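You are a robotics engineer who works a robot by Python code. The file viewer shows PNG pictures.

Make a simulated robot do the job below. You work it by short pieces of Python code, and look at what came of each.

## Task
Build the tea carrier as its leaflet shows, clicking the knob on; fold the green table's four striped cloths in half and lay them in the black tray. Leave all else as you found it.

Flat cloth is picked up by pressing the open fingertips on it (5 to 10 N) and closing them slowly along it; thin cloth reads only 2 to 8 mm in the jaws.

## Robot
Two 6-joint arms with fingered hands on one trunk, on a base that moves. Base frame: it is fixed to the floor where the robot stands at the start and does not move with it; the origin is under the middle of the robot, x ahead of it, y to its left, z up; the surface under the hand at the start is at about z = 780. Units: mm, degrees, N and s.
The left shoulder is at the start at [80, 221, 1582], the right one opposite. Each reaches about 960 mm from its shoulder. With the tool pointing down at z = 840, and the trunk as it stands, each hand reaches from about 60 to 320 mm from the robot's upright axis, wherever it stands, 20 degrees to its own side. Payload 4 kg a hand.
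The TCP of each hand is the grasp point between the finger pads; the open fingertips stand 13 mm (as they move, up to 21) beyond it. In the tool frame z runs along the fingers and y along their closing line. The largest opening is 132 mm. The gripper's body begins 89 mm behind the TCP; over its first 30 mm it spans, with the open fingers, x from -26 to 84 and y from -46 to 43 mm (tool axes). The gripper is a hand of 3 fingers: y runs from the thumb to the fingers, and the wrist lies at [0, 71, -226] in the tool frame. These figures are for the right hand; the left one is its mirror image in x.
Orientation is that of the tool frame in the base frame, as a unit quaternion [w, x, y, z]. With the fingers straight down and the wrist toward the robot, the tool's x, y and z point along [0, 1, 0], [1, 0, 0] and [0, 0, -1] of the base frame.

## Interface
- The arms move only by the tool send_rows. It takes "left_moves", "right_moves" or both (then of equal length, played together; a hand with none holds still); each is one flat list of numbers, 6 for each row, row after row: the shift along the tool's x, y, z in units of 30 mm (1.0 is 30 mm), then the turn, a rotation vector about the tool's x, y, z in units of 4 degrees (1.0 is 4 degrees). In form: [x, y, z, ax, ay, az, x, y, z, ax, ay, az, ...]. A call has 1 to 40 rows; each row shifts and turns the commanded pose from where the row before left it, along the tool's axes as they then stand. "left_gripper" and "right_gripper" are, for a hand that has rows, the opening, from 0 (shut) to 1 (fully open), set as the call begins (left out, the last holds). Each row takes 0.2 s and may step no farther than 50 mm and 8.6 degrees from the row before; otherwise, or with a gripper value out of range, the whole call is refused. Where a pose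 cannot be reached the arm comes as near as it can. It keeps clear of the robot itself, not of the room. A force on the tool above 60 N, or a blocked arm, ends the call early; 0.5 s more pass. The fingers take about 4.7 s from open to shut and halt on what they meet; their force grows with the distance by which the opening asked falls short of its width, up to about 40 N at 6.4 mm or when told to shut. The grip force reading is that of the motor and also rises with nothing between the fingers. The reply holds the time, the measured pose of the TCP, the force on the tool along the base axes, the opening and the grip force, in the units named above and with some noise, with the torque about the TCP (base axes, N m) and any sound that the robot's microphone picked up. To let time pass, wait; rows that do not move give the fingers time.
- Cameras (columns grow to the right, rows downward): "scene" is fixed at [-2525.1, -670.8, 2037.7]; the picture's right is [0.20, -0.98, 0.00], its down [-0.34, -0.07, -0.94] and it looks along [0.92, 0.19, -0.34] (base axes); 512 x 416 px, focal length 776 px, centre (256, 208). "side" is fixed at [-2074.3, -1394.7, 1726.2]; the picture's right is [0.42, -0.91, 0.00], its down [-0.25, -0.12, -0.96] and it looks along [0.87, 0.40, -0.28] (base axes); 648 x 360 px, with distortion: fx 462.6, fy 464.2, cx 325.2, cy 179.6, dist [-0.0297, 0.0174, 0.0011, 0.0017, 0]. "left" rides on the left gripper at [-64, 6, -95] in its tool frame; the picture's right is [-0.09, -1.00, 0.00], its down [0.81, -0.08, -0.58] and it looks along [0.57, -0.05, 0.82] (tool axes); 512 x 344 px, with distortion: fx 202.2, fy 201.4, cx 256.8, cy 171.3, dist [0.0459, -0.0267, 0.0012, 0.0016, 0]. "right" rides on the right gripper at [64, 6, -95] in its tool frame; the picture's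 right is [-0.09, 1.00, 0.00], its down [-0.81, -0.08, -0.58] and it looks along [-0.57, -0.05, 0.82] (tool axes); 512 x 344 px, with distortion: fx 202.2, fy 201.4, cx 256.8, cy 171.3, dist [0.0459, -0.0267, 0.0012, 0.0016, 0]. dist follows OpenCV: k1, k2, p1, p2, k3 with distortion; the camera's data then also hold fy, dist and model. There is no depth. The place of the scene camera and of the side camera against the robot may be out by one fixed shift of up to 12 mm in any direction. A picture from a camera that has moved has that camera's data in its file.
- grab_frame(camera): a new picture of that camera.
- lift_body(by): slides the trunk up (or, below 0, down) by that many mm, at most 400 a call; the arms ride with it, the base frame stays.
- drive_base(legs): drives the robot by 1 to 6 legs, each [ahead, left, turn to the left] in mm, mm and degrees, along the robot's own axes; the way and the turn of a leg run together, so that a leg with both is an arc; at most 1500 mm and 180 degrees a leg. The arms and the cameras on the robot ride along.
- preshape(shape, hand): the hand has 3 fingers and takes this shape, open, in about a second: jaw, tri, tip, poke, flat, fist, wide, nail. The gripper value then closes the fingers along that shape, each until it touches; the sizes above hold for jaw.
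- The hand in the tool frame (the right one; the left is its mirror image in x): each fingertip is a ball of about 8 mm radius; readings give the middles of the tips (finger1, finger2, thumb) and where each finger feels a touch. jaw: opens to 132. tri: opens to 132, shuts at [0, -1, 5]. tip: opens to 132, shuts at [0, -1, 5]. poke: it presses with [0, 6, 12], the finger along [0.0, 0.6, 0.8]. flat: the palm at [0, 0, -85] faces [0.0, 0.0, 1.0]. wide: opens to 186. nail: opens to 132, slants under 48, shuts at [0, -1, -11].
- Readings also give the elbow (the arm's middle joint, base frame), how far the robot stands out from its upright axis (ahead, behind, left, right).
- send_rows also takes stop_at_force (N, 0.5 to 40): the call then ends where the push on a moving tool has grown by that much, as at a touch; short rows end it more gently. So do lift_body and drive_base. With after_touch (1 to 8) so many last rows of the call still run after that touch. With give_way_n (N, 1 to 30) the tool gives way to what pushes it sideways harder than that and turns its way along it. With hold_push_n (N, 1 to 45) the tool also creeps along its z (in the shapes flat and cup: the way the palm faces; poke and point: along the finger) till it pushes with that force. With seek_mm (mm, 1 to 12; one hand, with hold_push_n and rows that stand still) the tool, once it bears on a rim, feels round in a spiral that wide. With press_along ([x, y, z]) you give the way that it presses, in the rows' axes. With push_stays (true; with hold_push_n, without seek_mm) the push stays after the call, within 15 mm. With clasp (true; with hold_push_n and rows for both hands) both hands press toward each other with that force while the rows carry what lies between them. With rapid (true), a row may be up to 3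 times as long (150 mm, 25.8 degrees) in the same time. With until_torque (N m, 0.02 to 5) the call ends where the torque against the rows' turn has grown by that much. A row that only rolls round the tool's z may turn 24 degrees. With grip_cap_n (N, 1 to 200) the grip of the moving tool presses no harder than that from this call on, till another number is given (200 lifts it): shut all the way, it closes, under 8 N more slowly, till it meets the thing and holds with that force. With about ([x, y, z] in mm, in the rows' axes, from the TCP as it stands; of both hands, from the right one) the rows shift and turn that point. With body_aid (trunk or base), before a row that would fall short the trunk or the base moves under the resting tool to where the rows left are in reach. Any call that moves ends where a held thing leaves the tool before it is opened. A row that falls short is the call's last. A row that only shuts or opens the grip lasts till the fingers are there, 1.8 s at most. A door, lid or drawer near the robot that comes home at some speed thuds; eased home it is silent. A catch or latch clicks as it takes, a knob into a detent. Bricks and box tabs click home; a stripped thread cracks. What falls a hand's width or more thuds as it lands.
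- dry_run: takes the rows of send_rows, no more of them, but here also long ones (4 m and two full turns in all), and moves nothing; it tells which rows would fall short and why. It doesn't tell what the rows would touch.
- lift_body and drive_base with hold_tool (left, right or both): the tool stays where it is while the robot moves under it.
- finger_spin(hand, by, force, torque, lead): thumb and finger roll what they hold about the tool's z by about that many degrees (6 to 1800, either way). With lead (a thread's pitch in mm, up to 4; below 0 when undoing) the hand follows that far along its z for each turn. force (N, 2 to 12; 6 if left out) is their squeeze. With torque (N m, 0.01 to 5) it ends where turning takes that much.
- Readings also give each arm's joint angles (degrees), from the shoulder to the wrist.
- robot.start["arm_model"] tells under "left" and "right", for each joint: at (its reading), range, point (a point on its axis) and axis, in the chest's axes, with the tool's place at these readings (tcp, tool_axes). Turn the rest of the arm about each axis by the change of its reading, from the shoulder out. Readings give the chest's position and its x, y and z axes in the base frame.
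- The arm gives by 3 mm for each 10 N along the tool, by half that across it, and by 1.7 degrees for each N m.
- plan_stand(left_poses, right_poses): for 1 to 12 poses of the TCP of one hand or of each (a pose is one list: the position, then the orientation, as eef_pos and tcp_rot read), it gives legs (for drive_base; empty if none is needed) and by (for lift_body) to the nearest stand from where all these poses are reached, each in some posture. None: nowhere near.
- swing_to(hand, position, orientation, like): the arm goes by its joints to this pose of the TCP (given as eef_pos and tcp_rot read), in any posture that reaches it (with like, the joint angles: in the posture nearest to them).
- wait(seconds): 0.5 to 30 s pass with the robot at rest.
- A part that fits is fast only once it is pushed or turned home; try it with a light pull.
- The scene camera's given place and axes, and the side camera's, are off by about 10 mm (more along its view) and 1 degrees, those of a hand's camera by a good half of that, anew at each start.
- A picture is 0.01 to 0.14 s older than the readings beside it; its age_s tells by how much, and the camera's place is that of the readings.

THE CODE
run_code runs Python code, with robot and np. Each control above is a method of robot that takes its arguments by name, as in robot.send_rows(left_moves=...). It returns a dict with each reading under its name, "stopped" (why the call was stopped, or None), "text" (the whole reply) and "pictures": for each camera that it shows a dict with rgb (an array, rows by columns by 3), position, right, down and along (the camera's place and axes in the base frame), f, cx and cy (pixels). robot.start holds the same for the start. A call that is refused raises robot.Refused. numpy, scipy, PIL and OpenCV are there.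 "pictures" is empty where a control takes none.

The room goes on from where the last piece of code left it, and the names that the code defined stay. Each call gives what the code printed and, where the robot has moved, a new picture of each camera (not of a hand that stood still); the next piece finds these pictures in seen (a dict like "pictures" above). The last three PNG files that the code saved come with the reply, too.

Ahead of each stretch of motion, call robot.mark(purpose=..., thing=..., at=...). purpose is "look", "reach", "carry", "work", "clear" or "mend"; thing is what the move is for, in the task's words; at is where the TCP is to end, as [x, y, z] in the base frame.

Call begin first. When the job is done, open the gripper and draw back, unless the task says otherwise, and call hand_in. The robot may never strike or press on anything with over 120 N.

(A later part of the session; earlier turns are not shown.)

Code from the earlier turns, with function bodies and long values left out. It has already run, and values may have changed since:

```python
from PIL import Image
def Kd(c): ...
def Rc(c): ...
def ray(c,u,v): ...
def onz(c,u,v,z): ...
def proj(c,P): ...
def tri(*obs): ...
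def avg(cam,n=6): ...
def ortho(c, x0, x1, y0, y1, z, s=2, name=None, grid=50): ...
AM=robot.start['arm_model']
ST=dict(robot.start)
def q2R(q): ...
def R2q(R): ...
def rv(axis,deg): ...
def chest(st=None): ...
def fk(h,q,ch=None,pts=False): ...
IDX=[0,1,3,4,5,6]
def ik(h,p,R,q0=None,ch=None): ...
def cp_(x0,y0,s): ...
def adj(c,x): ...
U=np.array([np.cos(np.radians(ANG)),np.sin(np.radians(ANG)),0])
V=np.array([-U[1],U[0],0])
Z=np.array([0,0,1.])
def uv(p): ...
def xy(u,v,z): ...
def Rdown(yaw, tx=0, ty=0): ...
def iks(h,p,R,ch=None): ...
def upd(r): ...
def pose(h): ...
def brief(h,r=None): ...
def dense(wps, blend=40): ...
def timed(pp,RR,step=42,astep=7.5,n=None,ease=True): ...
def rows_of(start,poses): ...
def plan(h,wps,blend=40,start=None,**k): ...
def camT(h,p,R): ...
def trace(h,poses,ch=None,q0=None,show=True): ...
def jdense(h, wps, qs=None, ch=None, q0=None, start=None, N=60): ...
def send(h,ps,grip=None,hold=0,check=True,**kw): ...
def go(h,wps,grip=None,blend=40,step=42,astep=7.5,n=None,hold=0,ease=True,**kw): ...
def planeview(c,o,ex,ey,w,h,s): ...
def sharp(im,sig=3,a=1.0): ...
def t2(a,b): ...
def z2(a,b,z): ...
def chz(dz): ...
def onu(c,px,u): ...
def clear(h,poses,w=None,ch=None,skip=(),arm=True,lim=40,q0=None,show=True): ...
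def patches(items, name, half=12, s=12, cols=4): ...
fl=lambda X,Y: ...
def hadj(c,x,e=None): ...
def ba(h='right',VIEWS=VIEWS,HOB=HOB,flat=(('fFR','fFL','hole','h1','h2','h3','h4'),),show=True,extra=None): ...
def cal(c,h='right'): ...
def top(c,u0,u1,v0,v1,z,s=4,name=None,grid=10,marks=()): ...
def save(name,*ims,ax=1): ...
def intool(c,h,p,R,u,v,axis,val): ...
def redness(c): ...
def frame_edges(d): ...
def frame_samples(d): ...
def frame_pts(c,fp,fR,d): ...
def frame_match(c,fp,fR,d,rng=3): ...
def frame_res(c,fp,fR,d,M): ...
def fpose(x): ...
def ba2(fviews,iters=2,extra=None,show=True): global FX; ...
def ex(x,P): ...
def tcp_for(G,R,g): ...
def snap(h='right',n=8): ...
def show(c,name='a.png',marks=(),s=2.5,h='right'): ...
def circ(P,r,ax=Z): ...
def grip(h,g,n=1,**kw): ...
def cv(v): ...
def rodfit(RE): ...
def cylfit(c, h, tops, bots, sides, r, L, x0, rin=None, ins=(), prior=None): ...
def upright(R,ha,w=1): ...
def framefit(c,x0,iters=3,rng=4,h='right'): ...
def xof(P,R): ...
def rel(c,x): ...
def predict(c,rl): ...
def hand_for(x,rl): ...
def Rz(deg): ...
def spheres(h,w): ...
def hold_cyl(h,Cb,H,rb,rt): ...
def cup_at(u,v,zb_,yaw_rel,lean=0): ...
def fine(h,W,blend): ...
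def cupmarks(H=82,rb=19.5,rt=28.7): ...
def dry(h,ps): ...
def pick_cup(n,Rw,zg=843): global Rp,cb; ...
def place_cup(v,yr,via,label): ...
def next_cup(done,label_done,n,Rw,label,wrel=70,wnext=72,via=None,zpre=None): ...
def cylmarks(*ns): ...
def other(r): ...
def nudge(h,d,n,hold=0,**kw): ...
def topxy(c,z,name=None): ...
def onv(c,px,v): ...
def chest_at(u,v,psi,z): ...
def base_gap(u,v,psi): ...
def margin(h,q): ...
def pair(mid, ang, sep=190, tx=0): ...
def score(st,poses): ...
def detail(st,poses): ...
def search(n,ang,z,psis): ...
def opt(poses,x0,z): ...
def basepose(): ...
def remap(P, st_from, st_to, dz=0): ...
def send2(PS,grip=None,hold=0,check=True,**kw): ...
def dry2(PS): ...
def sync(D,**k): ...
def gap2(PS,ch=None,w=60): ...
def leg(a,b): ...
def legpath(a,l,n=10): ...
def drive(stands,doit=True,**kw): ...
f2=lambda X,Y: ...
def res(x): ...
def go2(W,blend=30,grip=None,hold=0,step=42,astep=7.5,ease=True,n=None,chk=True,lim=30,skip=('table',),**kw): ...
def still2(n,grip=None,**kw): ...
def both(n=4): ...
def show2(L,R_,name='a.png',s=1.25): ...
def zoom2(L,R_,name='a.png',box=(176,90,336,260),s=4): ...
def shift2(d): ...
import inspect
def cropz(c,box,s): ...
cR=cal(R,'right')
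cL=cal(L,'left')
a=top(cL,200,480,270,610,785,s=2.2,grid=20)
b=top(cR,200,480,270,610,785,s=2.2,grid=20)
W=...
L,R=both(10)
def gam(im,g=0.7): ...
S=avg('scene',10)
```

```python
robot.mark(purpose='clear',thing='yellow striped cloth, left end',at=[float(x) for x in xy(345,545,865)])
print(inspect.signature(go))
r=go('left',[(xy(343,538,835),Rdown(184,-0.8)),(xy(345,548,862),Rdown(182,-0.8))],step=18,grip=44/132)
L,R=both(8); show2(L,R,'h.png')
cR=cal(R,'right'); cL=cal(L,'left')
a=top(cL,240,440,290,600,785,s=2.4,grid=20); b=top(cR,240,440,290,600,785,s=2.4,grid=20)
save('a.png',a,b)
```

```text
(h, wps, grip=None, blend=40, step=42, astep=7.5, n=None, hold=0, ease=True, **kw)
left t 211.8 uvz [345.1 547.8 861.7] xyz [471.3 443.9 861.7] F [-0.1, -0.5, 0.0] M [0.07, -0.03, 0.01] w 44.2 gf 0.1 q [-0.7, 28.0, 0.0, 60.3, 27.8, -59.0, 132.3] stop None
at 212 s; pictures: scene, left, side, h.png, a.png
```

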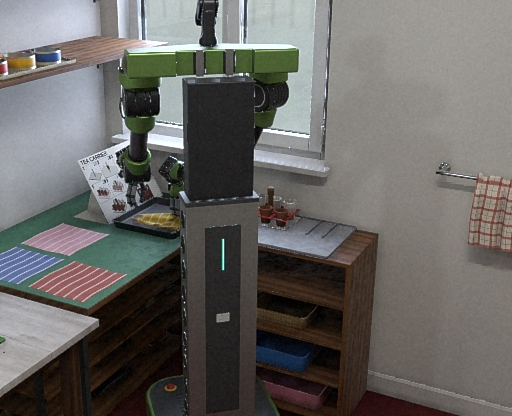

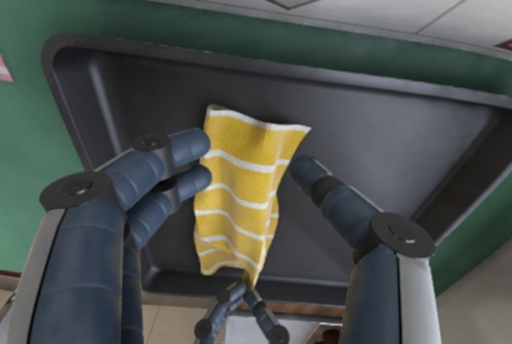

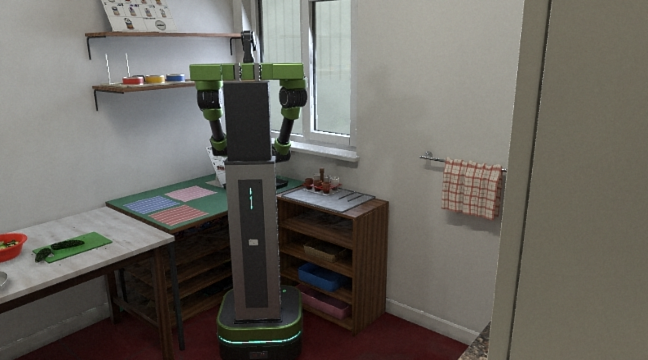

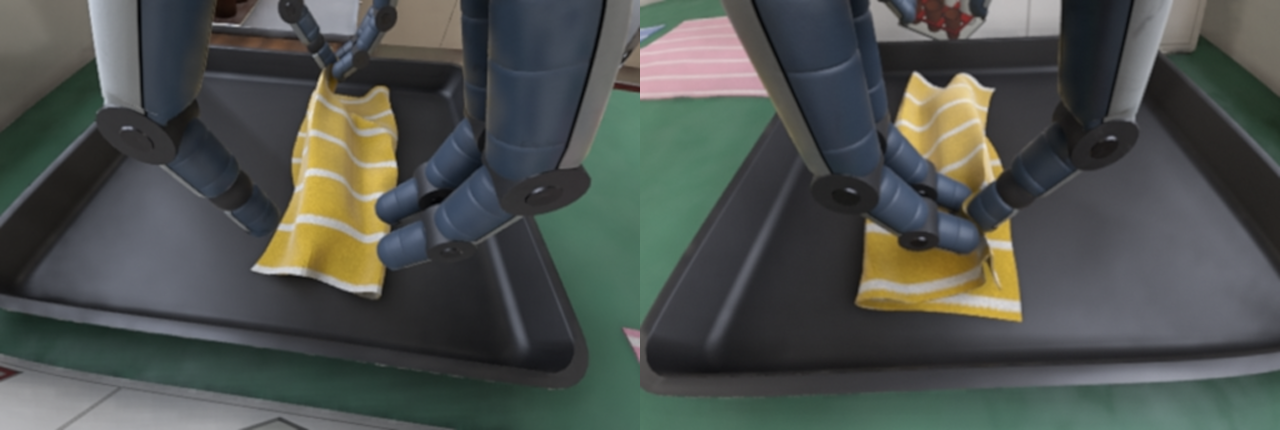

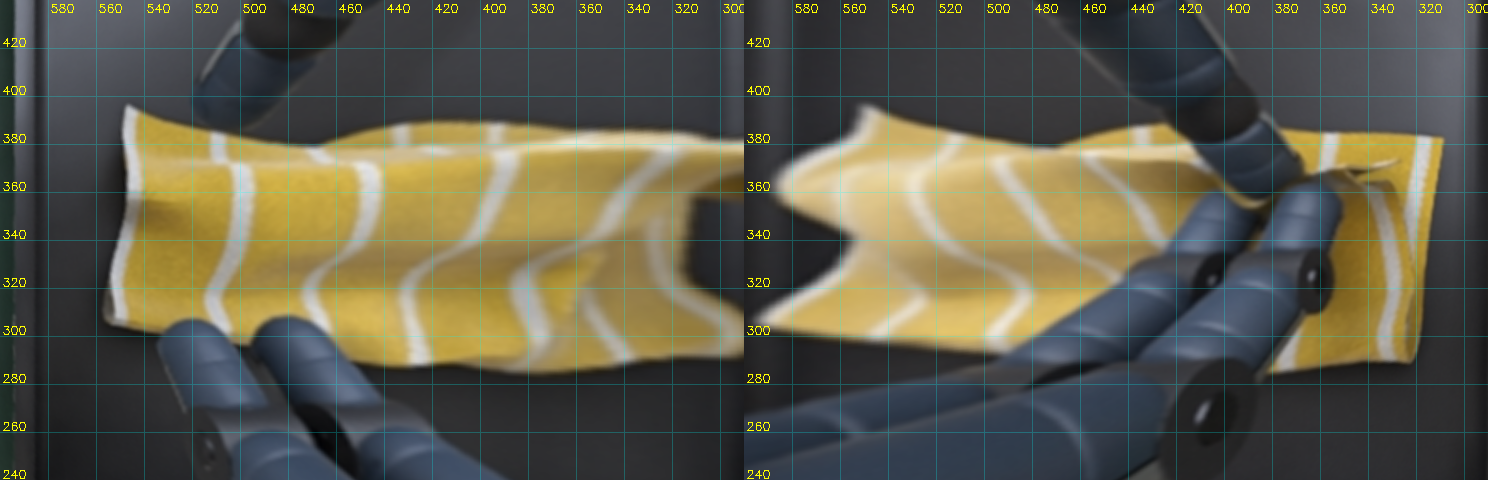

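```python
robot.mark(purpose='mend',thing='yellow striped cloth: peel the upper layer up',at=[float(x) for x in xy(352,352,912)])
r=go('right',[(xy(352,352,912),Rdown(182,-0.8))],step=18)
L,R=both(8); show2(L,R,'h.png')
cR=cal(R,'right'); cL=cal(L,'left')
S=avg('scene',10); Image.fromarray(cropz(S,(115,180,185,240),12)).save('b.png')
```

```text
right t 213.6 uvz [352.1 352.5 912.1] xyz [429.1 253.1 912.1] F [0.0, 0.5, 0.5] M [-0.06, 0.01, -0.02] w 0.0 gf 25.0 q [-33.9, 21.0, 0.0, 79.5, -37.6, -88.3, -109.1] stop None
at 214 s; pictures: scene, right, side, h.png, b.png
```

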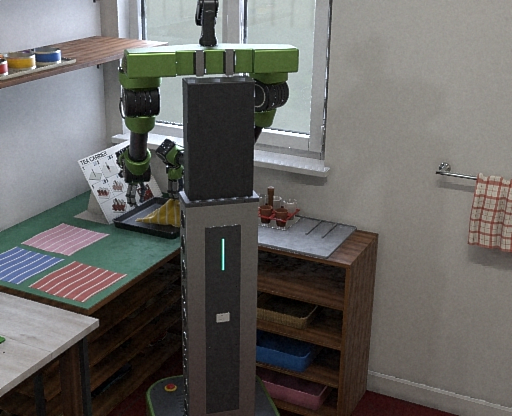

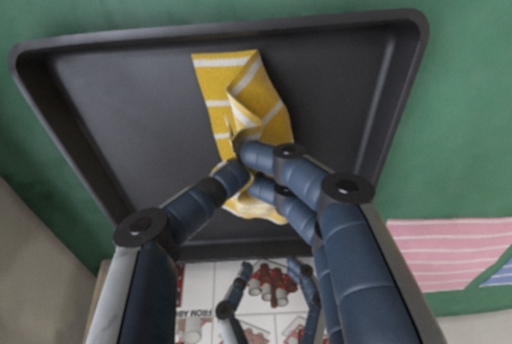

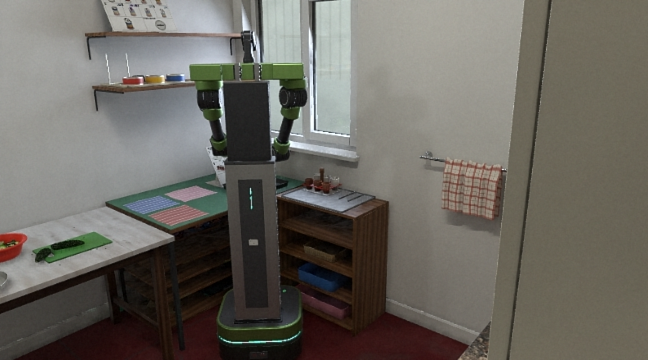

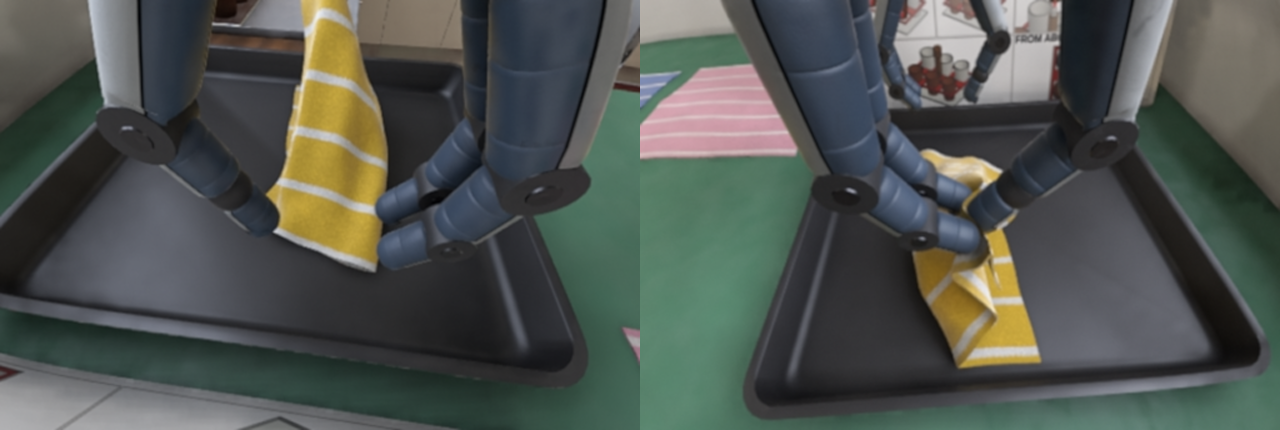

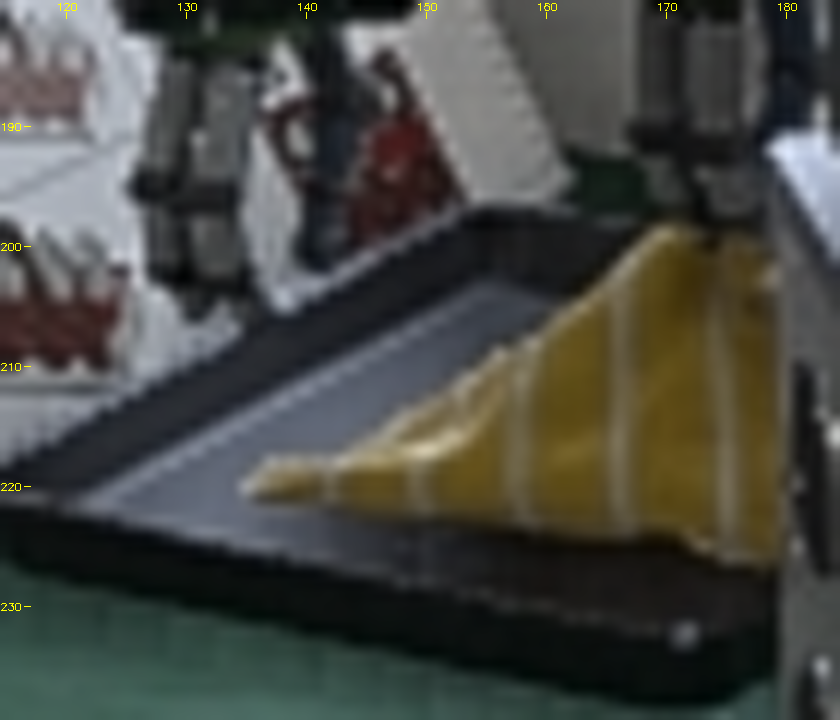

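```python
Image.fromarray(gam(np.hstack([cropz(L,(190,110,320,344),4),cropz(R,(180,40,310,274),4)]))).save('a.png')
a=top(cL,260,440,290,580,785,s=2.6,grid=20); b=top(cR,260,440,290,580,785,s=2.6,grid=20)
save('b.png',a,b)
```

```text
at 214 s; pictures: a.png, b.png
```

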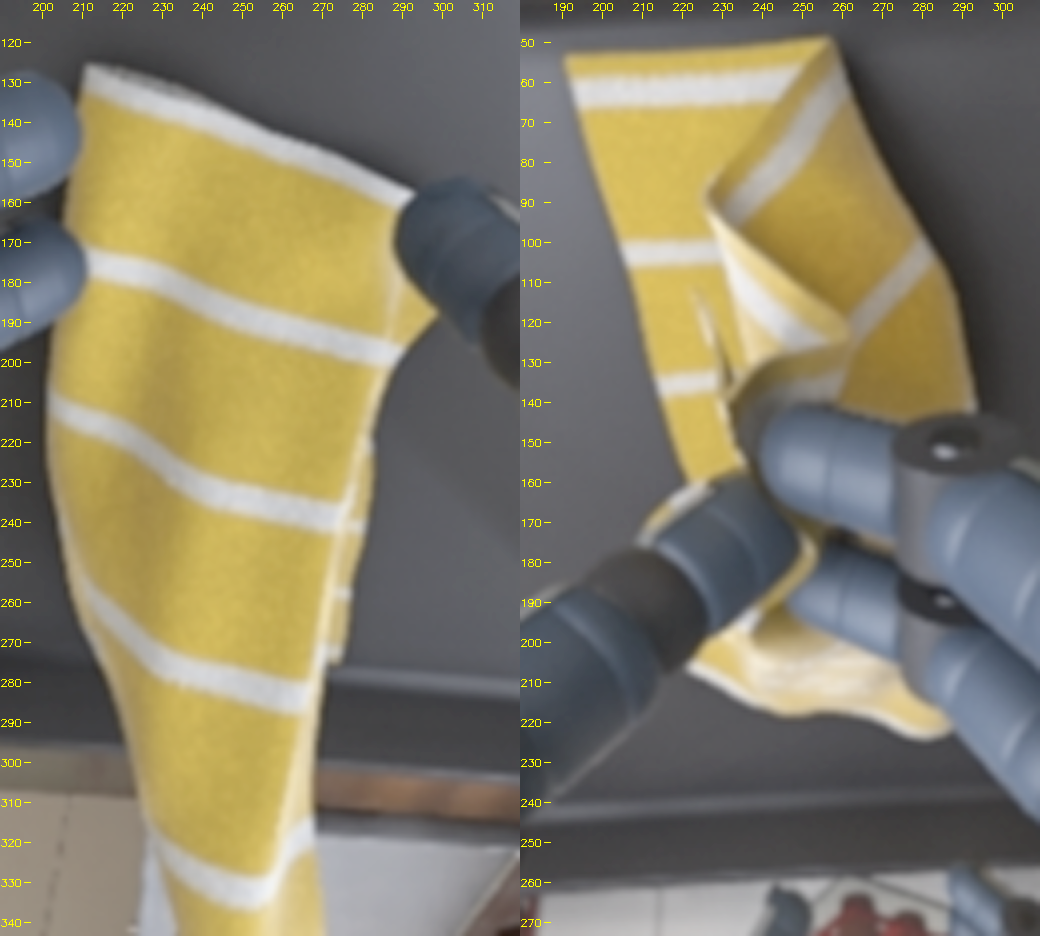

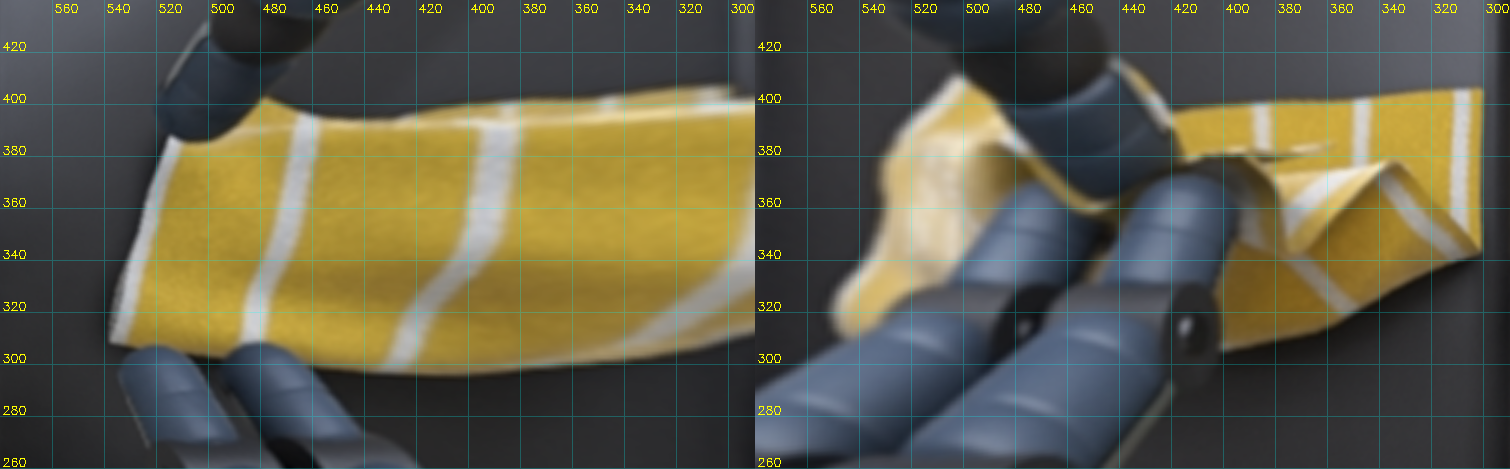

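```python
def bythumb(P,R,w): return (P-R@np.array([0,-(w/2+8.5),4.]),R)
Rt=Rdown(172,-13)
A={'left':bythumb(xy(400,494,798),Rt,44),'right':pose('right')}
B={'left':bythumb(xy(470,505,794),Rt,44),'right':(xy(425,350,895),Rdown(180,-0.8))}
C={'left':bythumb(xy(470,505,794),Rdown(175,-1),44),'right':(xy(425,350,895),Rdown(180,-0.8))}
detail((*basepose(),1452),[A,B,C])
print(np.array(AM['left']['range'])[IDX].round().tolist())
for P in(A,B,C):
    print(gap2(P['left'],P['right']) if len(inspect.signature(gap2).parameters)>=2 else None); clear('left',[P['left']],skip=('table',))
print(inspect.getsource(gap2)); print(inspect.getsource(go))
```

```text
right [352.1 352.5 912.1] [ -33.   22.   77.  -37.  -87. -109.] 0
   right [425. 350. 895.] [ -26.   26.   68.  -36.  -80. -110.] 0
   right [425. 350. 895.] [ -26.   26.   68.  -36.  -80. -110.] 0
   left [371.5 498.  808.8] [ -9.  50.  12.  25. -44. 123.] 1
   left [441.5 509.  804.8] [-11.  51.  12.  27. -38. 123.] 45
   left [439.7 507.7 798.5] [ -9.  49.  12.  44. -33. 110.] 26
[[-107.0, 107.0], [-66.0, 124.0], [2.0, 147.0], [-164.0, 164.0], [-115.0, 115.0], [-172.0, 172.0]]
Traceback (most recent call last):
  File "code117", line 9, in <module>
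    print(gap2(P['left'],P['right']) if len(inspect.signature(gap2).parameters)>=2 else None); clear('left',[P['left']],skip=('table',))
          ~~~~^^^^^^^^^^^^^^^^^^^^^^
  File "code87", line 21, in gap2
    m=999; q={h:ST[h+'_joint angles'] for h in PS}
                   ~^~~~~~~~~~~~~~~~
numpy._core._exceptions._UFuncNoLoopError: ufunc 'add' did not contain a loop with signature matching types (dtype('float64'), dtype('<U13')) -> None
at 214 s; pictures: none, as the robot has not moved
```

```python
for z in(1400,1360):
    print(z); detail((*basepose(),z),[A,B,C,pair(xy(420,440,1060),180,195),pair(xy(270,440,900),180,195)])
```

```text
1400
   right [352.1 352.5 912.1] [ -33.   23.   84.  -37.  -93. -114.] 0
   right [425. 350. 895.] [ -26.   27.   76.  -36.  -86. -115.] 0
   right [425. 350. 895.] [ -26.   27.   76.  -36.  -86. -115.] 0
   right [ 420.   342.5 1060. ] [ -26.   33.   94.  -38. -106. -130.] 0
   right [270.  342.5 900. ] [ -42.   19.   88.  -40. -100. -106.] 0
   left [371.5 498.  808.8] [ -9.  38.  44.  20. -62. 133.] 0
   left [441.5 509.  804.8] [-11.  55.  12.  24. -44. 127.] 24
   left [439.7 507.7 798.5] [ -9.  53.  12.  38. -39. 117.] 2
   left [ 420.   537.5 1060. ] [ -6.  45.  72.  22. -84. 148.] 0
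   left [270.  537.5 900. ] [  4.  20.  88.  28. -79. 135.] 0
1360
   right [352.1 352.5 912.1] [ -33.   25.   88.  -38.  -98. -118.] 0
   right [425. 350. 895.] [ -26.   28.   81.  -36.  -91. -119.] 0
   right [425. 350. 895.] [ -26.   28.   81.  -36.  -91. -119.] 0
   right [ 420.   342.5 1060. ] [ -26.   37.   95.  -39. -110. -133.] 0
   right [270.  342.5 900. ] [ -42.   21.   93.  -41. -104. -110.] 0
   left [371.5 498.  808.8] [ -9.  36.  54.  18. -70. 136.] 0
   left [441.5 509.  804.8] [-11.  58.  12.  22. -49. 130.] 10
   left [439.7 507.7 798.5] [ -9.  44.  37.  29. -52. 130.] 0
   left [ 420.   537.5 1060. ] [ -6.  48.  74.  22. -88. 150.] 0
   left [270.  537.5 900. ] [  4.  21.  92.  28. -84. 138.] 0
at 214 s; pictures: none, as the robot has not moved
```

```python
Rt=Rdown(174,-11)
A={'left':bythumb(xy(400,494,798),Rt,50),'right':pose('right')}
B={'left':bythumb(xy(462,503,794),Rt,50),'right':(xy(418,350,895),Rdown(180,-0.8))}
C={'left':bythumb(xy(462,503,794),Rdown(175,-1),44),'right':(xy(418,350,895),Rdown(180,-0.8))}
EA=[pair(xy(535,440,1030),180,200,10),pair(xy(405,440,890),180,200,0),pair(xy(500,440,803),180,200,5)]
EB=[pair(xy(385,440,1030),180,200,0),pair(xy(255,440,890),180,200,0),pair(xy(350,440,803),180,200,0)]
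for z in(1452,1400):
    x,s=opt([A,B,C]+EA,np.array([0,30,40.]),z); print(z,x.round(),round(s,1),round(base_gap(*x)),score((*x,z),EB))
    detail((*x,z),[A,B,C]+EA)
```

```text
1452 [-4. 30. 32.] 22.0 51 11.434111891703154
   right [352.1 352.5 912.1] [ -45.   15.   87.  -38.  -91. -110.] 0
   right [418. 350. 895.] [ -38.   18.   80.  -36.  -84. -111.] 0
   right [418. 350. 895.] [ -38.   18.   80.  -36.  -84. -111.] 0
   right [ 535.  340. 1030.] [ -29.   25.   90.  -42.  -87. -127.] 0
   right [405. 340. 890.] [ -39.   16.   83.  -37.  -85. -110.] 0
   right [500. 340. 803.] [ -31.   23.   56.  -45.  -63. -102.] 0
   left [368.1 497.4 808.3] [ -1.  14.  74.  19. -65. 138.] 0
   left [430.1 506.4 804.3] [ -3.  25.  57.  19. -58. 139.] 0
   left [431.7 505.7 798.5] [ -1.  19.  63.  28. -52. 133.] 0
   left [ 535.  540. 1030.] [ -2.  31.  80.  25. -67. 150.] 0
   left [405. 540. 890.] [  4.  16.  83.  24. -66. 141.] 0
   left [500. 540. 803.] [ -1.  31.  43.  35. -39. 128.] 0
1400 [20.  5. 18.] 22.0 42 10.175250804758406
   right [352.1 352.5 912.1] [ -59.   27.   78.  -38.  -93. -111.] 0
   right [418. 350. 895.] [ -53.   30.   71.  -36.  -86. -112.] 0
   right [418. 350. 895.] [ -53.   30.   71.  -36.  -86. -112.] 0
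   right [ 535.  340. 1030.] [ -45.   38.   78.  -43.  -88. -126.] 0
   right [405. 340. 890.] [ -54.   27.   74.  -37.  -87. -111.] 0
   right [500. 340. 803.] [ -47.   35.   46.  -44.  -65. -102.] 0
   left [368.1 497.4 808.3] [ 22.   4.  94.  21. -78. 134.] 0
   left [430.1 506.4 804.3] [ 18.  13.  83.  19. -74. 137.] 0
   left [431.7 505.7 798.5] [ 21.   8.  87.  28. -67. 132.] 0
   left [ 535.  540. 1030.] [ 19.  26.  99.  28. -82. 150.] 0
   left [405. 540. 890.] [ 26.   9. 101.  27. -80. 138.] 0
   left [500. 540. 803.] [ 20.  17.  74.  31. -57. 133.] 0
at 214 s; pictures: none, as the robot has not moved
```

```python
TS=(-12,12,35)
print(score((*TS,1452),[A,B,C]+EA),base_gap(*TS))
robot.mark(purpose='mend',thing='yellow striped cloth: thumb onto the upper left corner',at=[float(x) for x in A['left'][0]])
r=upd(robot.drive_base(legs=[leg(basepose(),TS)],hold_tool='both')); print(basepose(),r['stopped']); brief('left'); brief('right')
A1=bythumb(xy(402,500,822),Rt,50)
PS=plan('left',[A1],step=20)
print(gap2({'left':PS,'right':[pose('right')]*len(PS)})); clear('left',PS,skip=('table',))
send('left',PS,50/132)
L,R=both(8); show2(L,R,'h.png')
cR=cal(R,'right'); cL=cal(L,'left')
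a=top(cL,280,460,380,560,785,s=3.5,grid=20); b=top(cR,280,460,380,560,785,s=3.5,grid=20)
save('b.png',a,b)
```

```text
9.120363395598432 56.73075447807514
[-9.8 13.9 35.1] None
left t 216.0 uvz [343.9 547.5 862. ] xyz [470. 444. 862.] F [0.3, -0.3, -0.4] M [0.06, 0.05, 0.01] w 44.2 gf 0.1 q [6.1, 11.8, 0.0, 84.1, 26.1, -65.6, 136.1] stop None
right t 216.0 uvz [351.3 352.1 912.1] xyz [428.3 252.9 912.1] F [0.6, 0.6, 0.2] M [-0.1, 0.1, -0.02] w 0.0 gf 25.2 q [-43.1, 15.6, 0.0, 87.2, -38.1, -91.4, -108.9] stop None
34
n 5 ikerr 0.0 {} ('qmin', array([ -3.,  13.,  72.,  19., -68., 136.]), 'qmax', array([  5.,  18.,  82.,  25., -66., 138.]))
left t 217.4 uvz [370.  503.1 832.7] xyz [484.2 394.4 832.7] F [0.5, 0.7, 0.7] M [-0.13, 0.1, 0.02] w 49.6 gf 0.0 q [-2.6, 17.2, 0.0, 73.2, 19.0, -67.9, 137.8] stop None
at 217 s; pictures: scene, left, side, h.png, b.png
```

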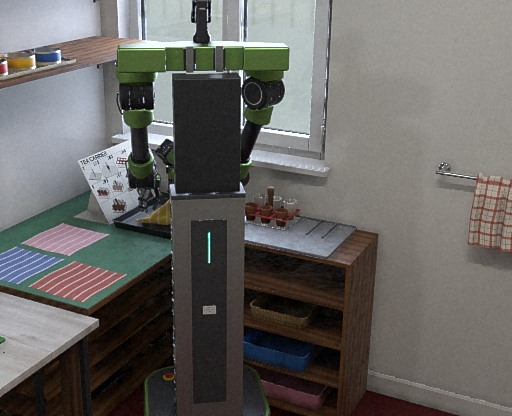

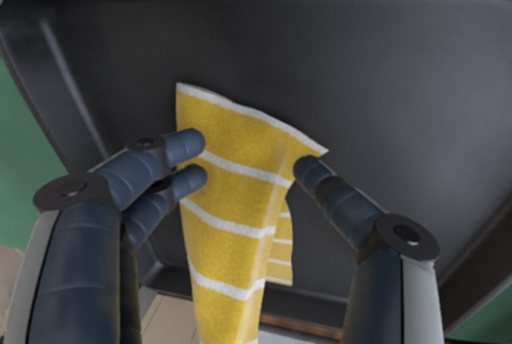

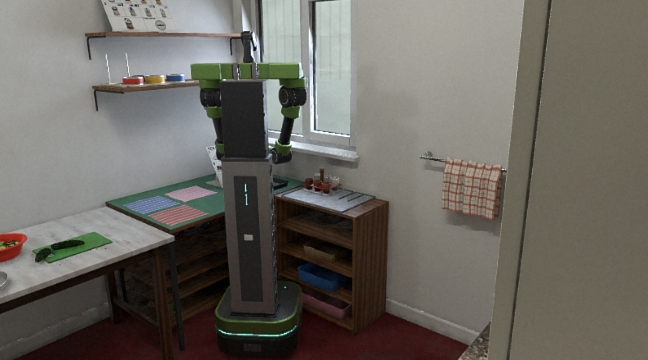

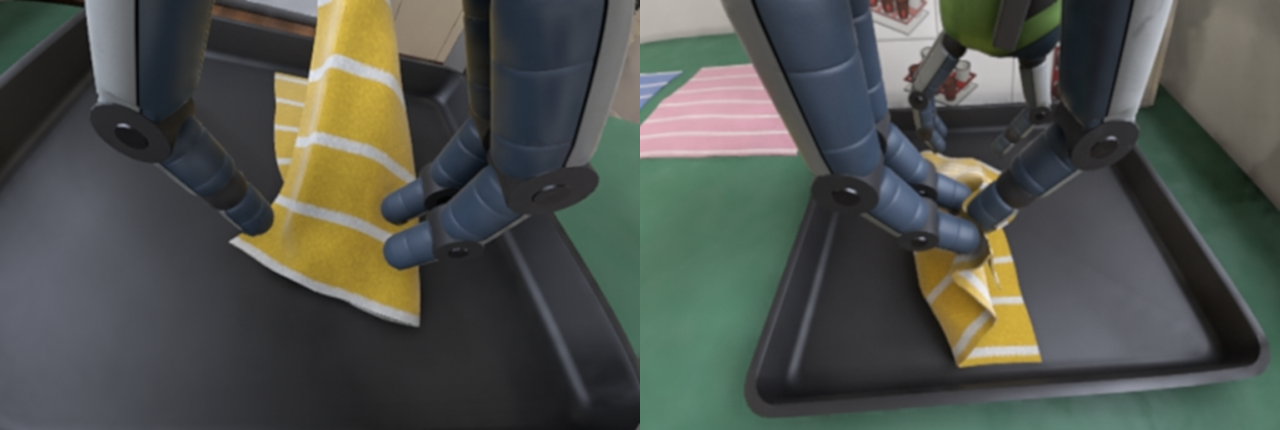

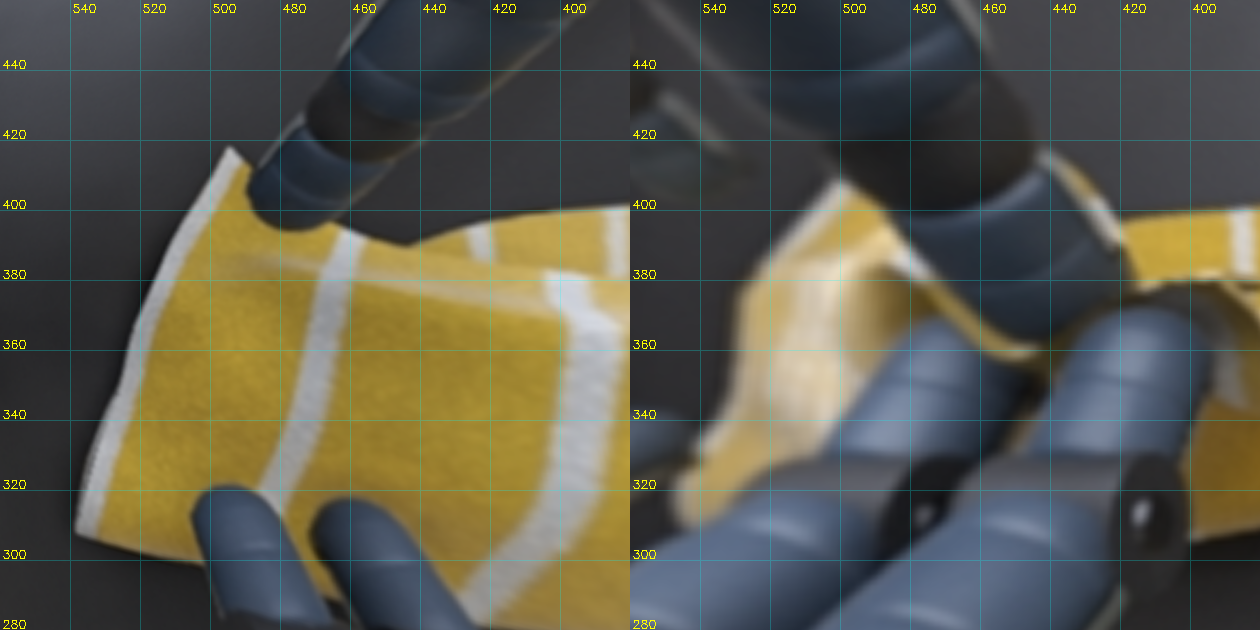

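```python
A2=bythumb(xy(403,490,797.5),Rt,50)
PS=plan('left',[A2],step=14)
print(gap2({'left':PS,'right':[pose('right')]*len(PS)}))
send('left',PS)
r=upd(robot.send_rows(left_moves=[0.]*18,hold_push_n=3)); brief('left')
def thumb(h):
    p,R_=pose(h); return uv(p+R_@np.array(ST[h+'_fingertips'][2]))
print(thumb('left'),[ (k,v) for k,v in r.items() if 'touch' in k])
L,R=both(4); show2(L,R,'h.png')
```

```text
35
left t 218.5 uvz [371.3 493.2 808.2] xyz [483.  384.5 808.2] F [0.6, 0.1, 0.8] M [-0.02, 0.12, 0.03] w 49.6 gf 0.0 q [-3.6, 17.1, 0.0, 69.2, 19.2, -63.7, 137.4] stop None
left t 219.4 uvz [370.5 493.4 806.3] xyz [482.2 384.9 806.3] F [0.4, 0.7, 0.5] M [-0.12, 0.07, 0.03] w 49.6 gf 0.0 q [-3.5, 17.1, 0.0, 68.9, 19.3, -63.5, 137.2] stop None
[402.6 489.4 795.8] []
at 219 s; pictures: scene, left, side, h.png
```

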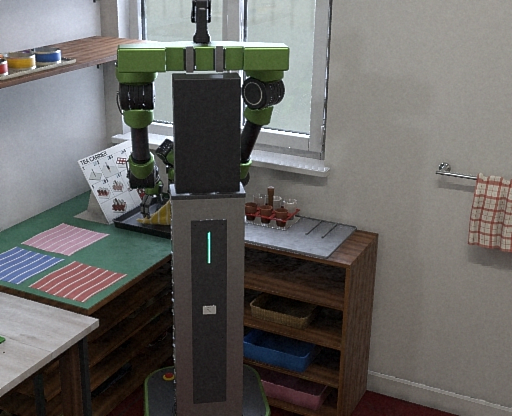

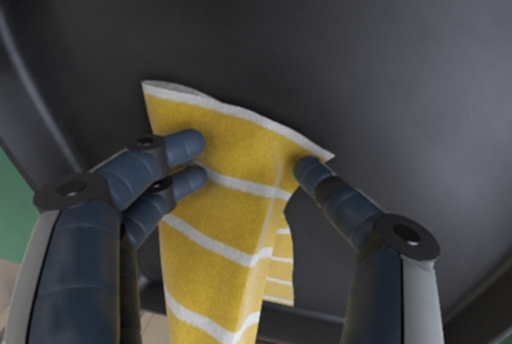

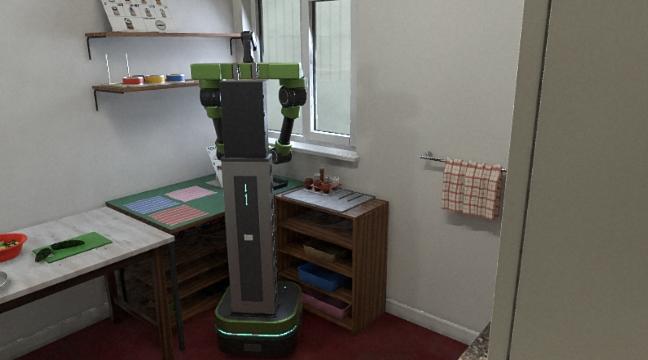

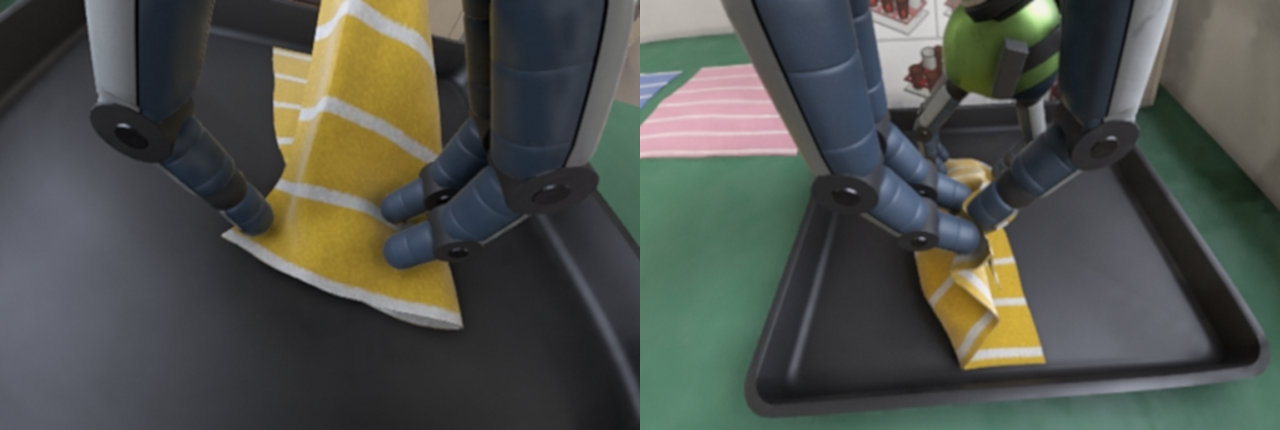

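```python
r=upd(robot.send_rows(left_moves=[0.]*24,hold_push_n=4)); brief('left'); print(thumb('left'))
if ST['left_contact_force'][2]>2.3:
    pl,Rl=pose('left'); pr,Rr=pose('right')
    W=[{'left':(pl+62*U+24*V,Rl),'right':(pr+58*U-2*V+5*Z,Rr)}]
    robot.mark(purpose='mend',thing='yellow striped cloth: draw the upper left corner out',at=[float(x) for x in W[0]['left'][0]])
    r=go2(W,n=8,hold_push_n=3.5)
    print(thumb('left'),other(r))
L,R=both(6); show2(L,R,'h.png')
cR=cal(R,'right'); cL=cal(L,'left')
a=top(cL,300,520,300,580,785,s=2.6,grid=20); b=top(cR,300,520,300,580,785,s=2.6,grid=20)
save('b.png',a,b)
```

```text
left t 220.3 uvz [370.7 493.6 804.7] xyz [482.5 385.1 804.7] F [0.6, 0.7, 3.7] M [-0.25, 0.01, 0.01] w 49.6 gf 0.1 q [-3.5, 17.1, 0.0, 68.6, 19.5, -63.0, 136.9] stop None
    ['left_touch: [-, -, [0.0, -35.8, 13.9]]']
[402.4 490.6 795.1]
n 8 ikerr 0.0 {} ('qmin', array([ -5.,  19.,  46.,  19., -62., 135.]), 'qmax', array([ -4.,  31.,  66.,  21., -55., 137.]))
n 8 ikerr 0.0 {} ('qmin', array([ -42.,   16.,   84.,  -38.,  -91., -114.]), 'qmax', array([ -36.,   18.,   87.,  -36.,  -87., -110.]))
left t 222.5 uvz [432.9 517.4 805.1] xyz [548.6 392.5 805.1] F [-3.0, 0.2, 10.0] M [-0.24, -0.22, -0.05] w 49.6 gf 0.0 q [-4.6, 30.3, 0.0, 48.0, 20.9, -55.5, 135.0] stop None
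    ['left_touch: [-, -, [0.0, -38.6, 15.3]]']
right t 222.5 uvz [409.2 349.5 908.5] xyz [483.7 235.9 908.5] F [0.1, 2.3, -0.5] M [-0.21, -0.03, -0.01] w 0.0 gf 24.5 q [-36.3, 17.7, 0.0, 83.6, -36.6, -86.2, -113.2] stop None
    ['left_touch: [-, -, [0.0, -38.6, 15.3]]']
[465.5 513.7 793.7] []
at 222 s; pictures: scene, right, left, side, h.png, b.png
```

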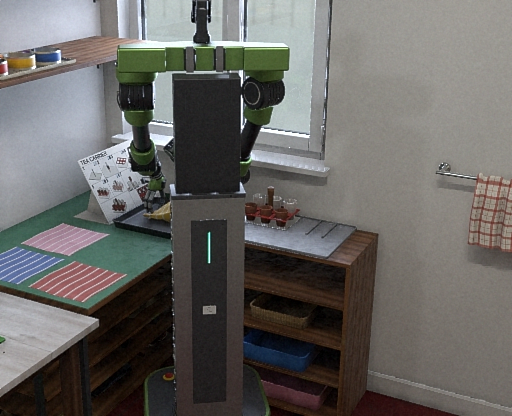

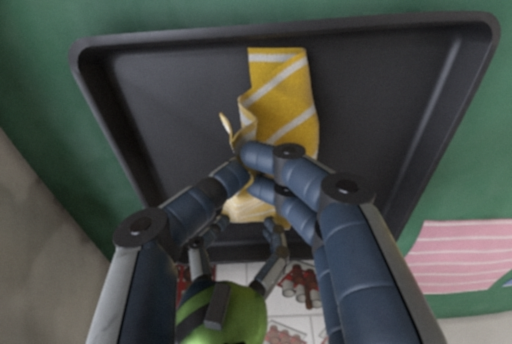

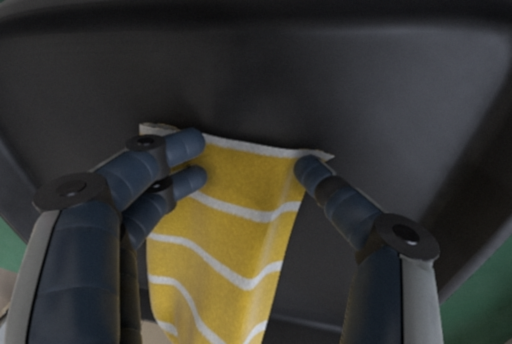

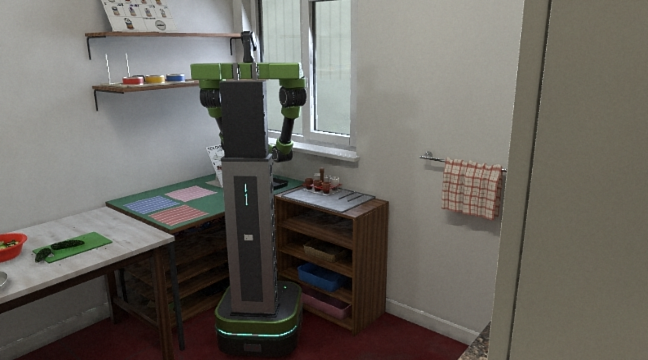

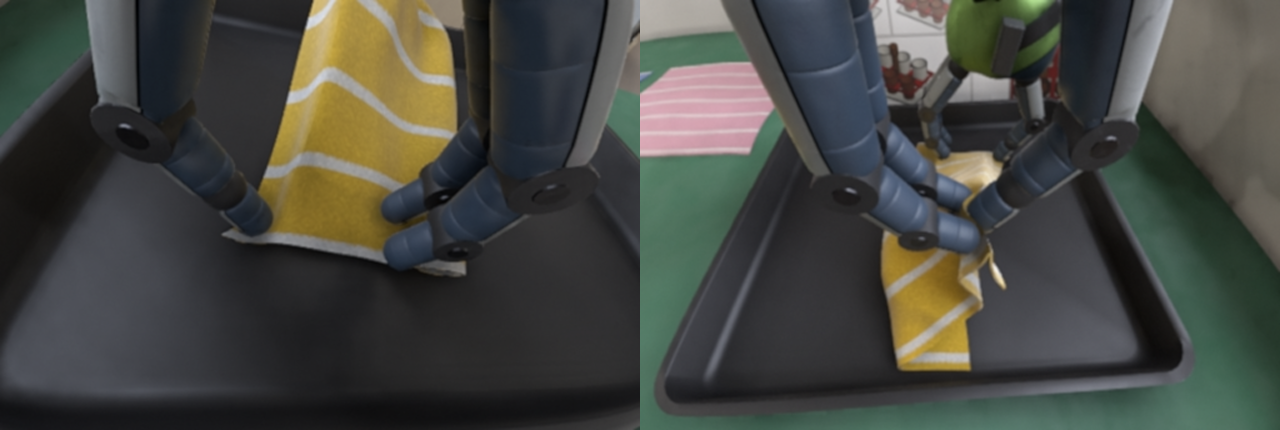

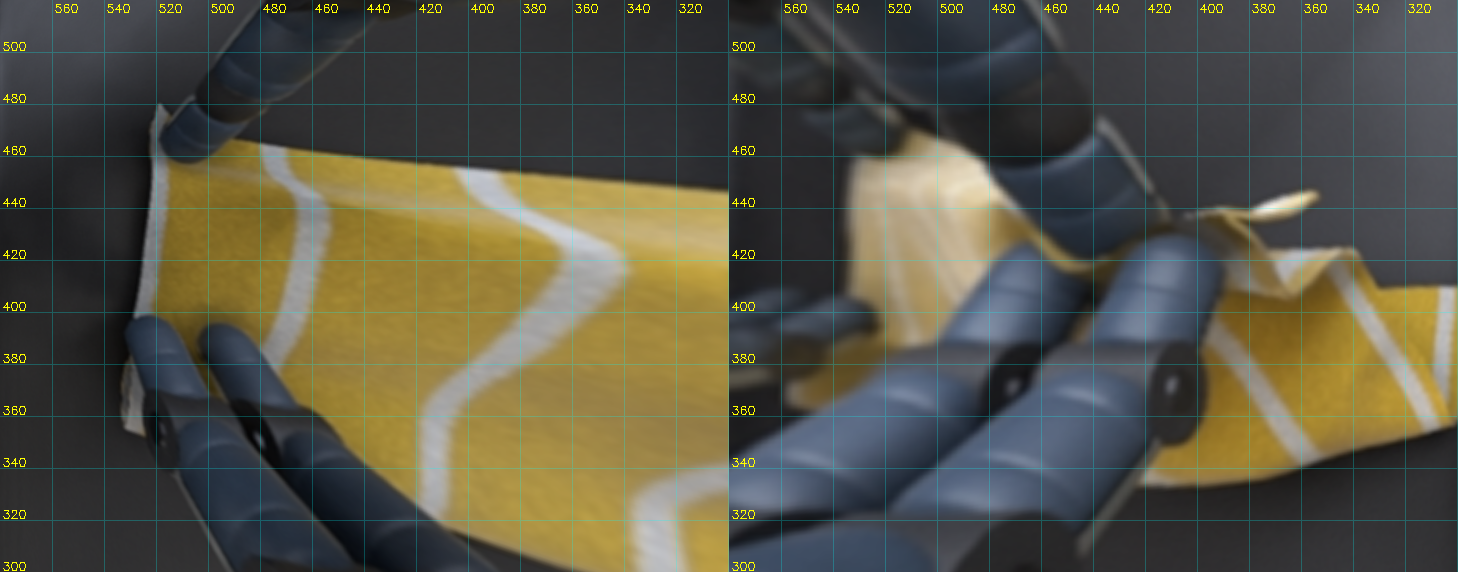

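```python
pl,Rl=pose('left'); pr,Rr=pose('right')
T=pl+Rl@np.array([0,-33.5,4.])
W=[{'left':bythumb(T+42*U+4*V+1.0*Z,Rdown(177,-8),50),'right':(pr+44*U+4*V-12*Z,Rr)}]
detail((*basepose(),1452),W)
robot.mark(purpose='mend',thing='yellow striped cloth: draw the upper left corner out',at=[float(x) for x in W[0]['left'][0]])
r=go2(W,n=7,hold_push_n=3.5)
print(thumb('left'),other(r))
L,R=both(6); show2(L,R,'h.png')
cR=cal(R,'right'); cL=cal(L,'left')
a=top(cL,340,570,270,610,785,s=2.2,grid=20); b=top(cR,340,570,270,610,785,s=2.2,grid=20)
save('b.png',a,b)
```

```text
right [453.2 353.5 896.5] [ -31.   21.   76.  -35.  -80. -115.] 0
   left [474.3 519.6 804.8] [ -6.  42.  26.  24. -43. 134.] 0
n 7 ikerr 0.0 {'rimF': (22, 't', 6)} ('qmin', array([ -6.,  32.,  29.,  21., -54., 135.]), 'qmax', array([ -5.,  41.,  45.,  24., -44., 135.]))
n 7 ikerr 0.0 {} ('qmin', array([ -36.,   18.,   76.,  -36.,  -85., -115.]), 'qmax', array([ -31.,   21.,   83.,  -35.,  -80., -114.]))
left t 224.5 uvz [476.  521.  803.5] xyz [591.3 385.2 803.5] F [-1.9, 0.5, 8.8] M [-0.07, -0.26, 0.01] w 49.6 gf 0.0 q [-6.2, 40.2, 0.0, 30.0, 23.1, -44.7, 135.2] stop None
right t 224.5 uvz [453.3 353.3 895. ] xyz [527.3 228.6 895. ] F [0.1, 1.3, 0.2] M [-0.23, 0.04, -0.03] w 0.0 gf 24.8 q [-31.8, 20.6, 0.0, 77.0, -35.7, -80.6, -114.6] stop None
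[508.1 519.3 794.6] []
at 225 s; pictures: scene, right, left, side, h.png, b.png
```

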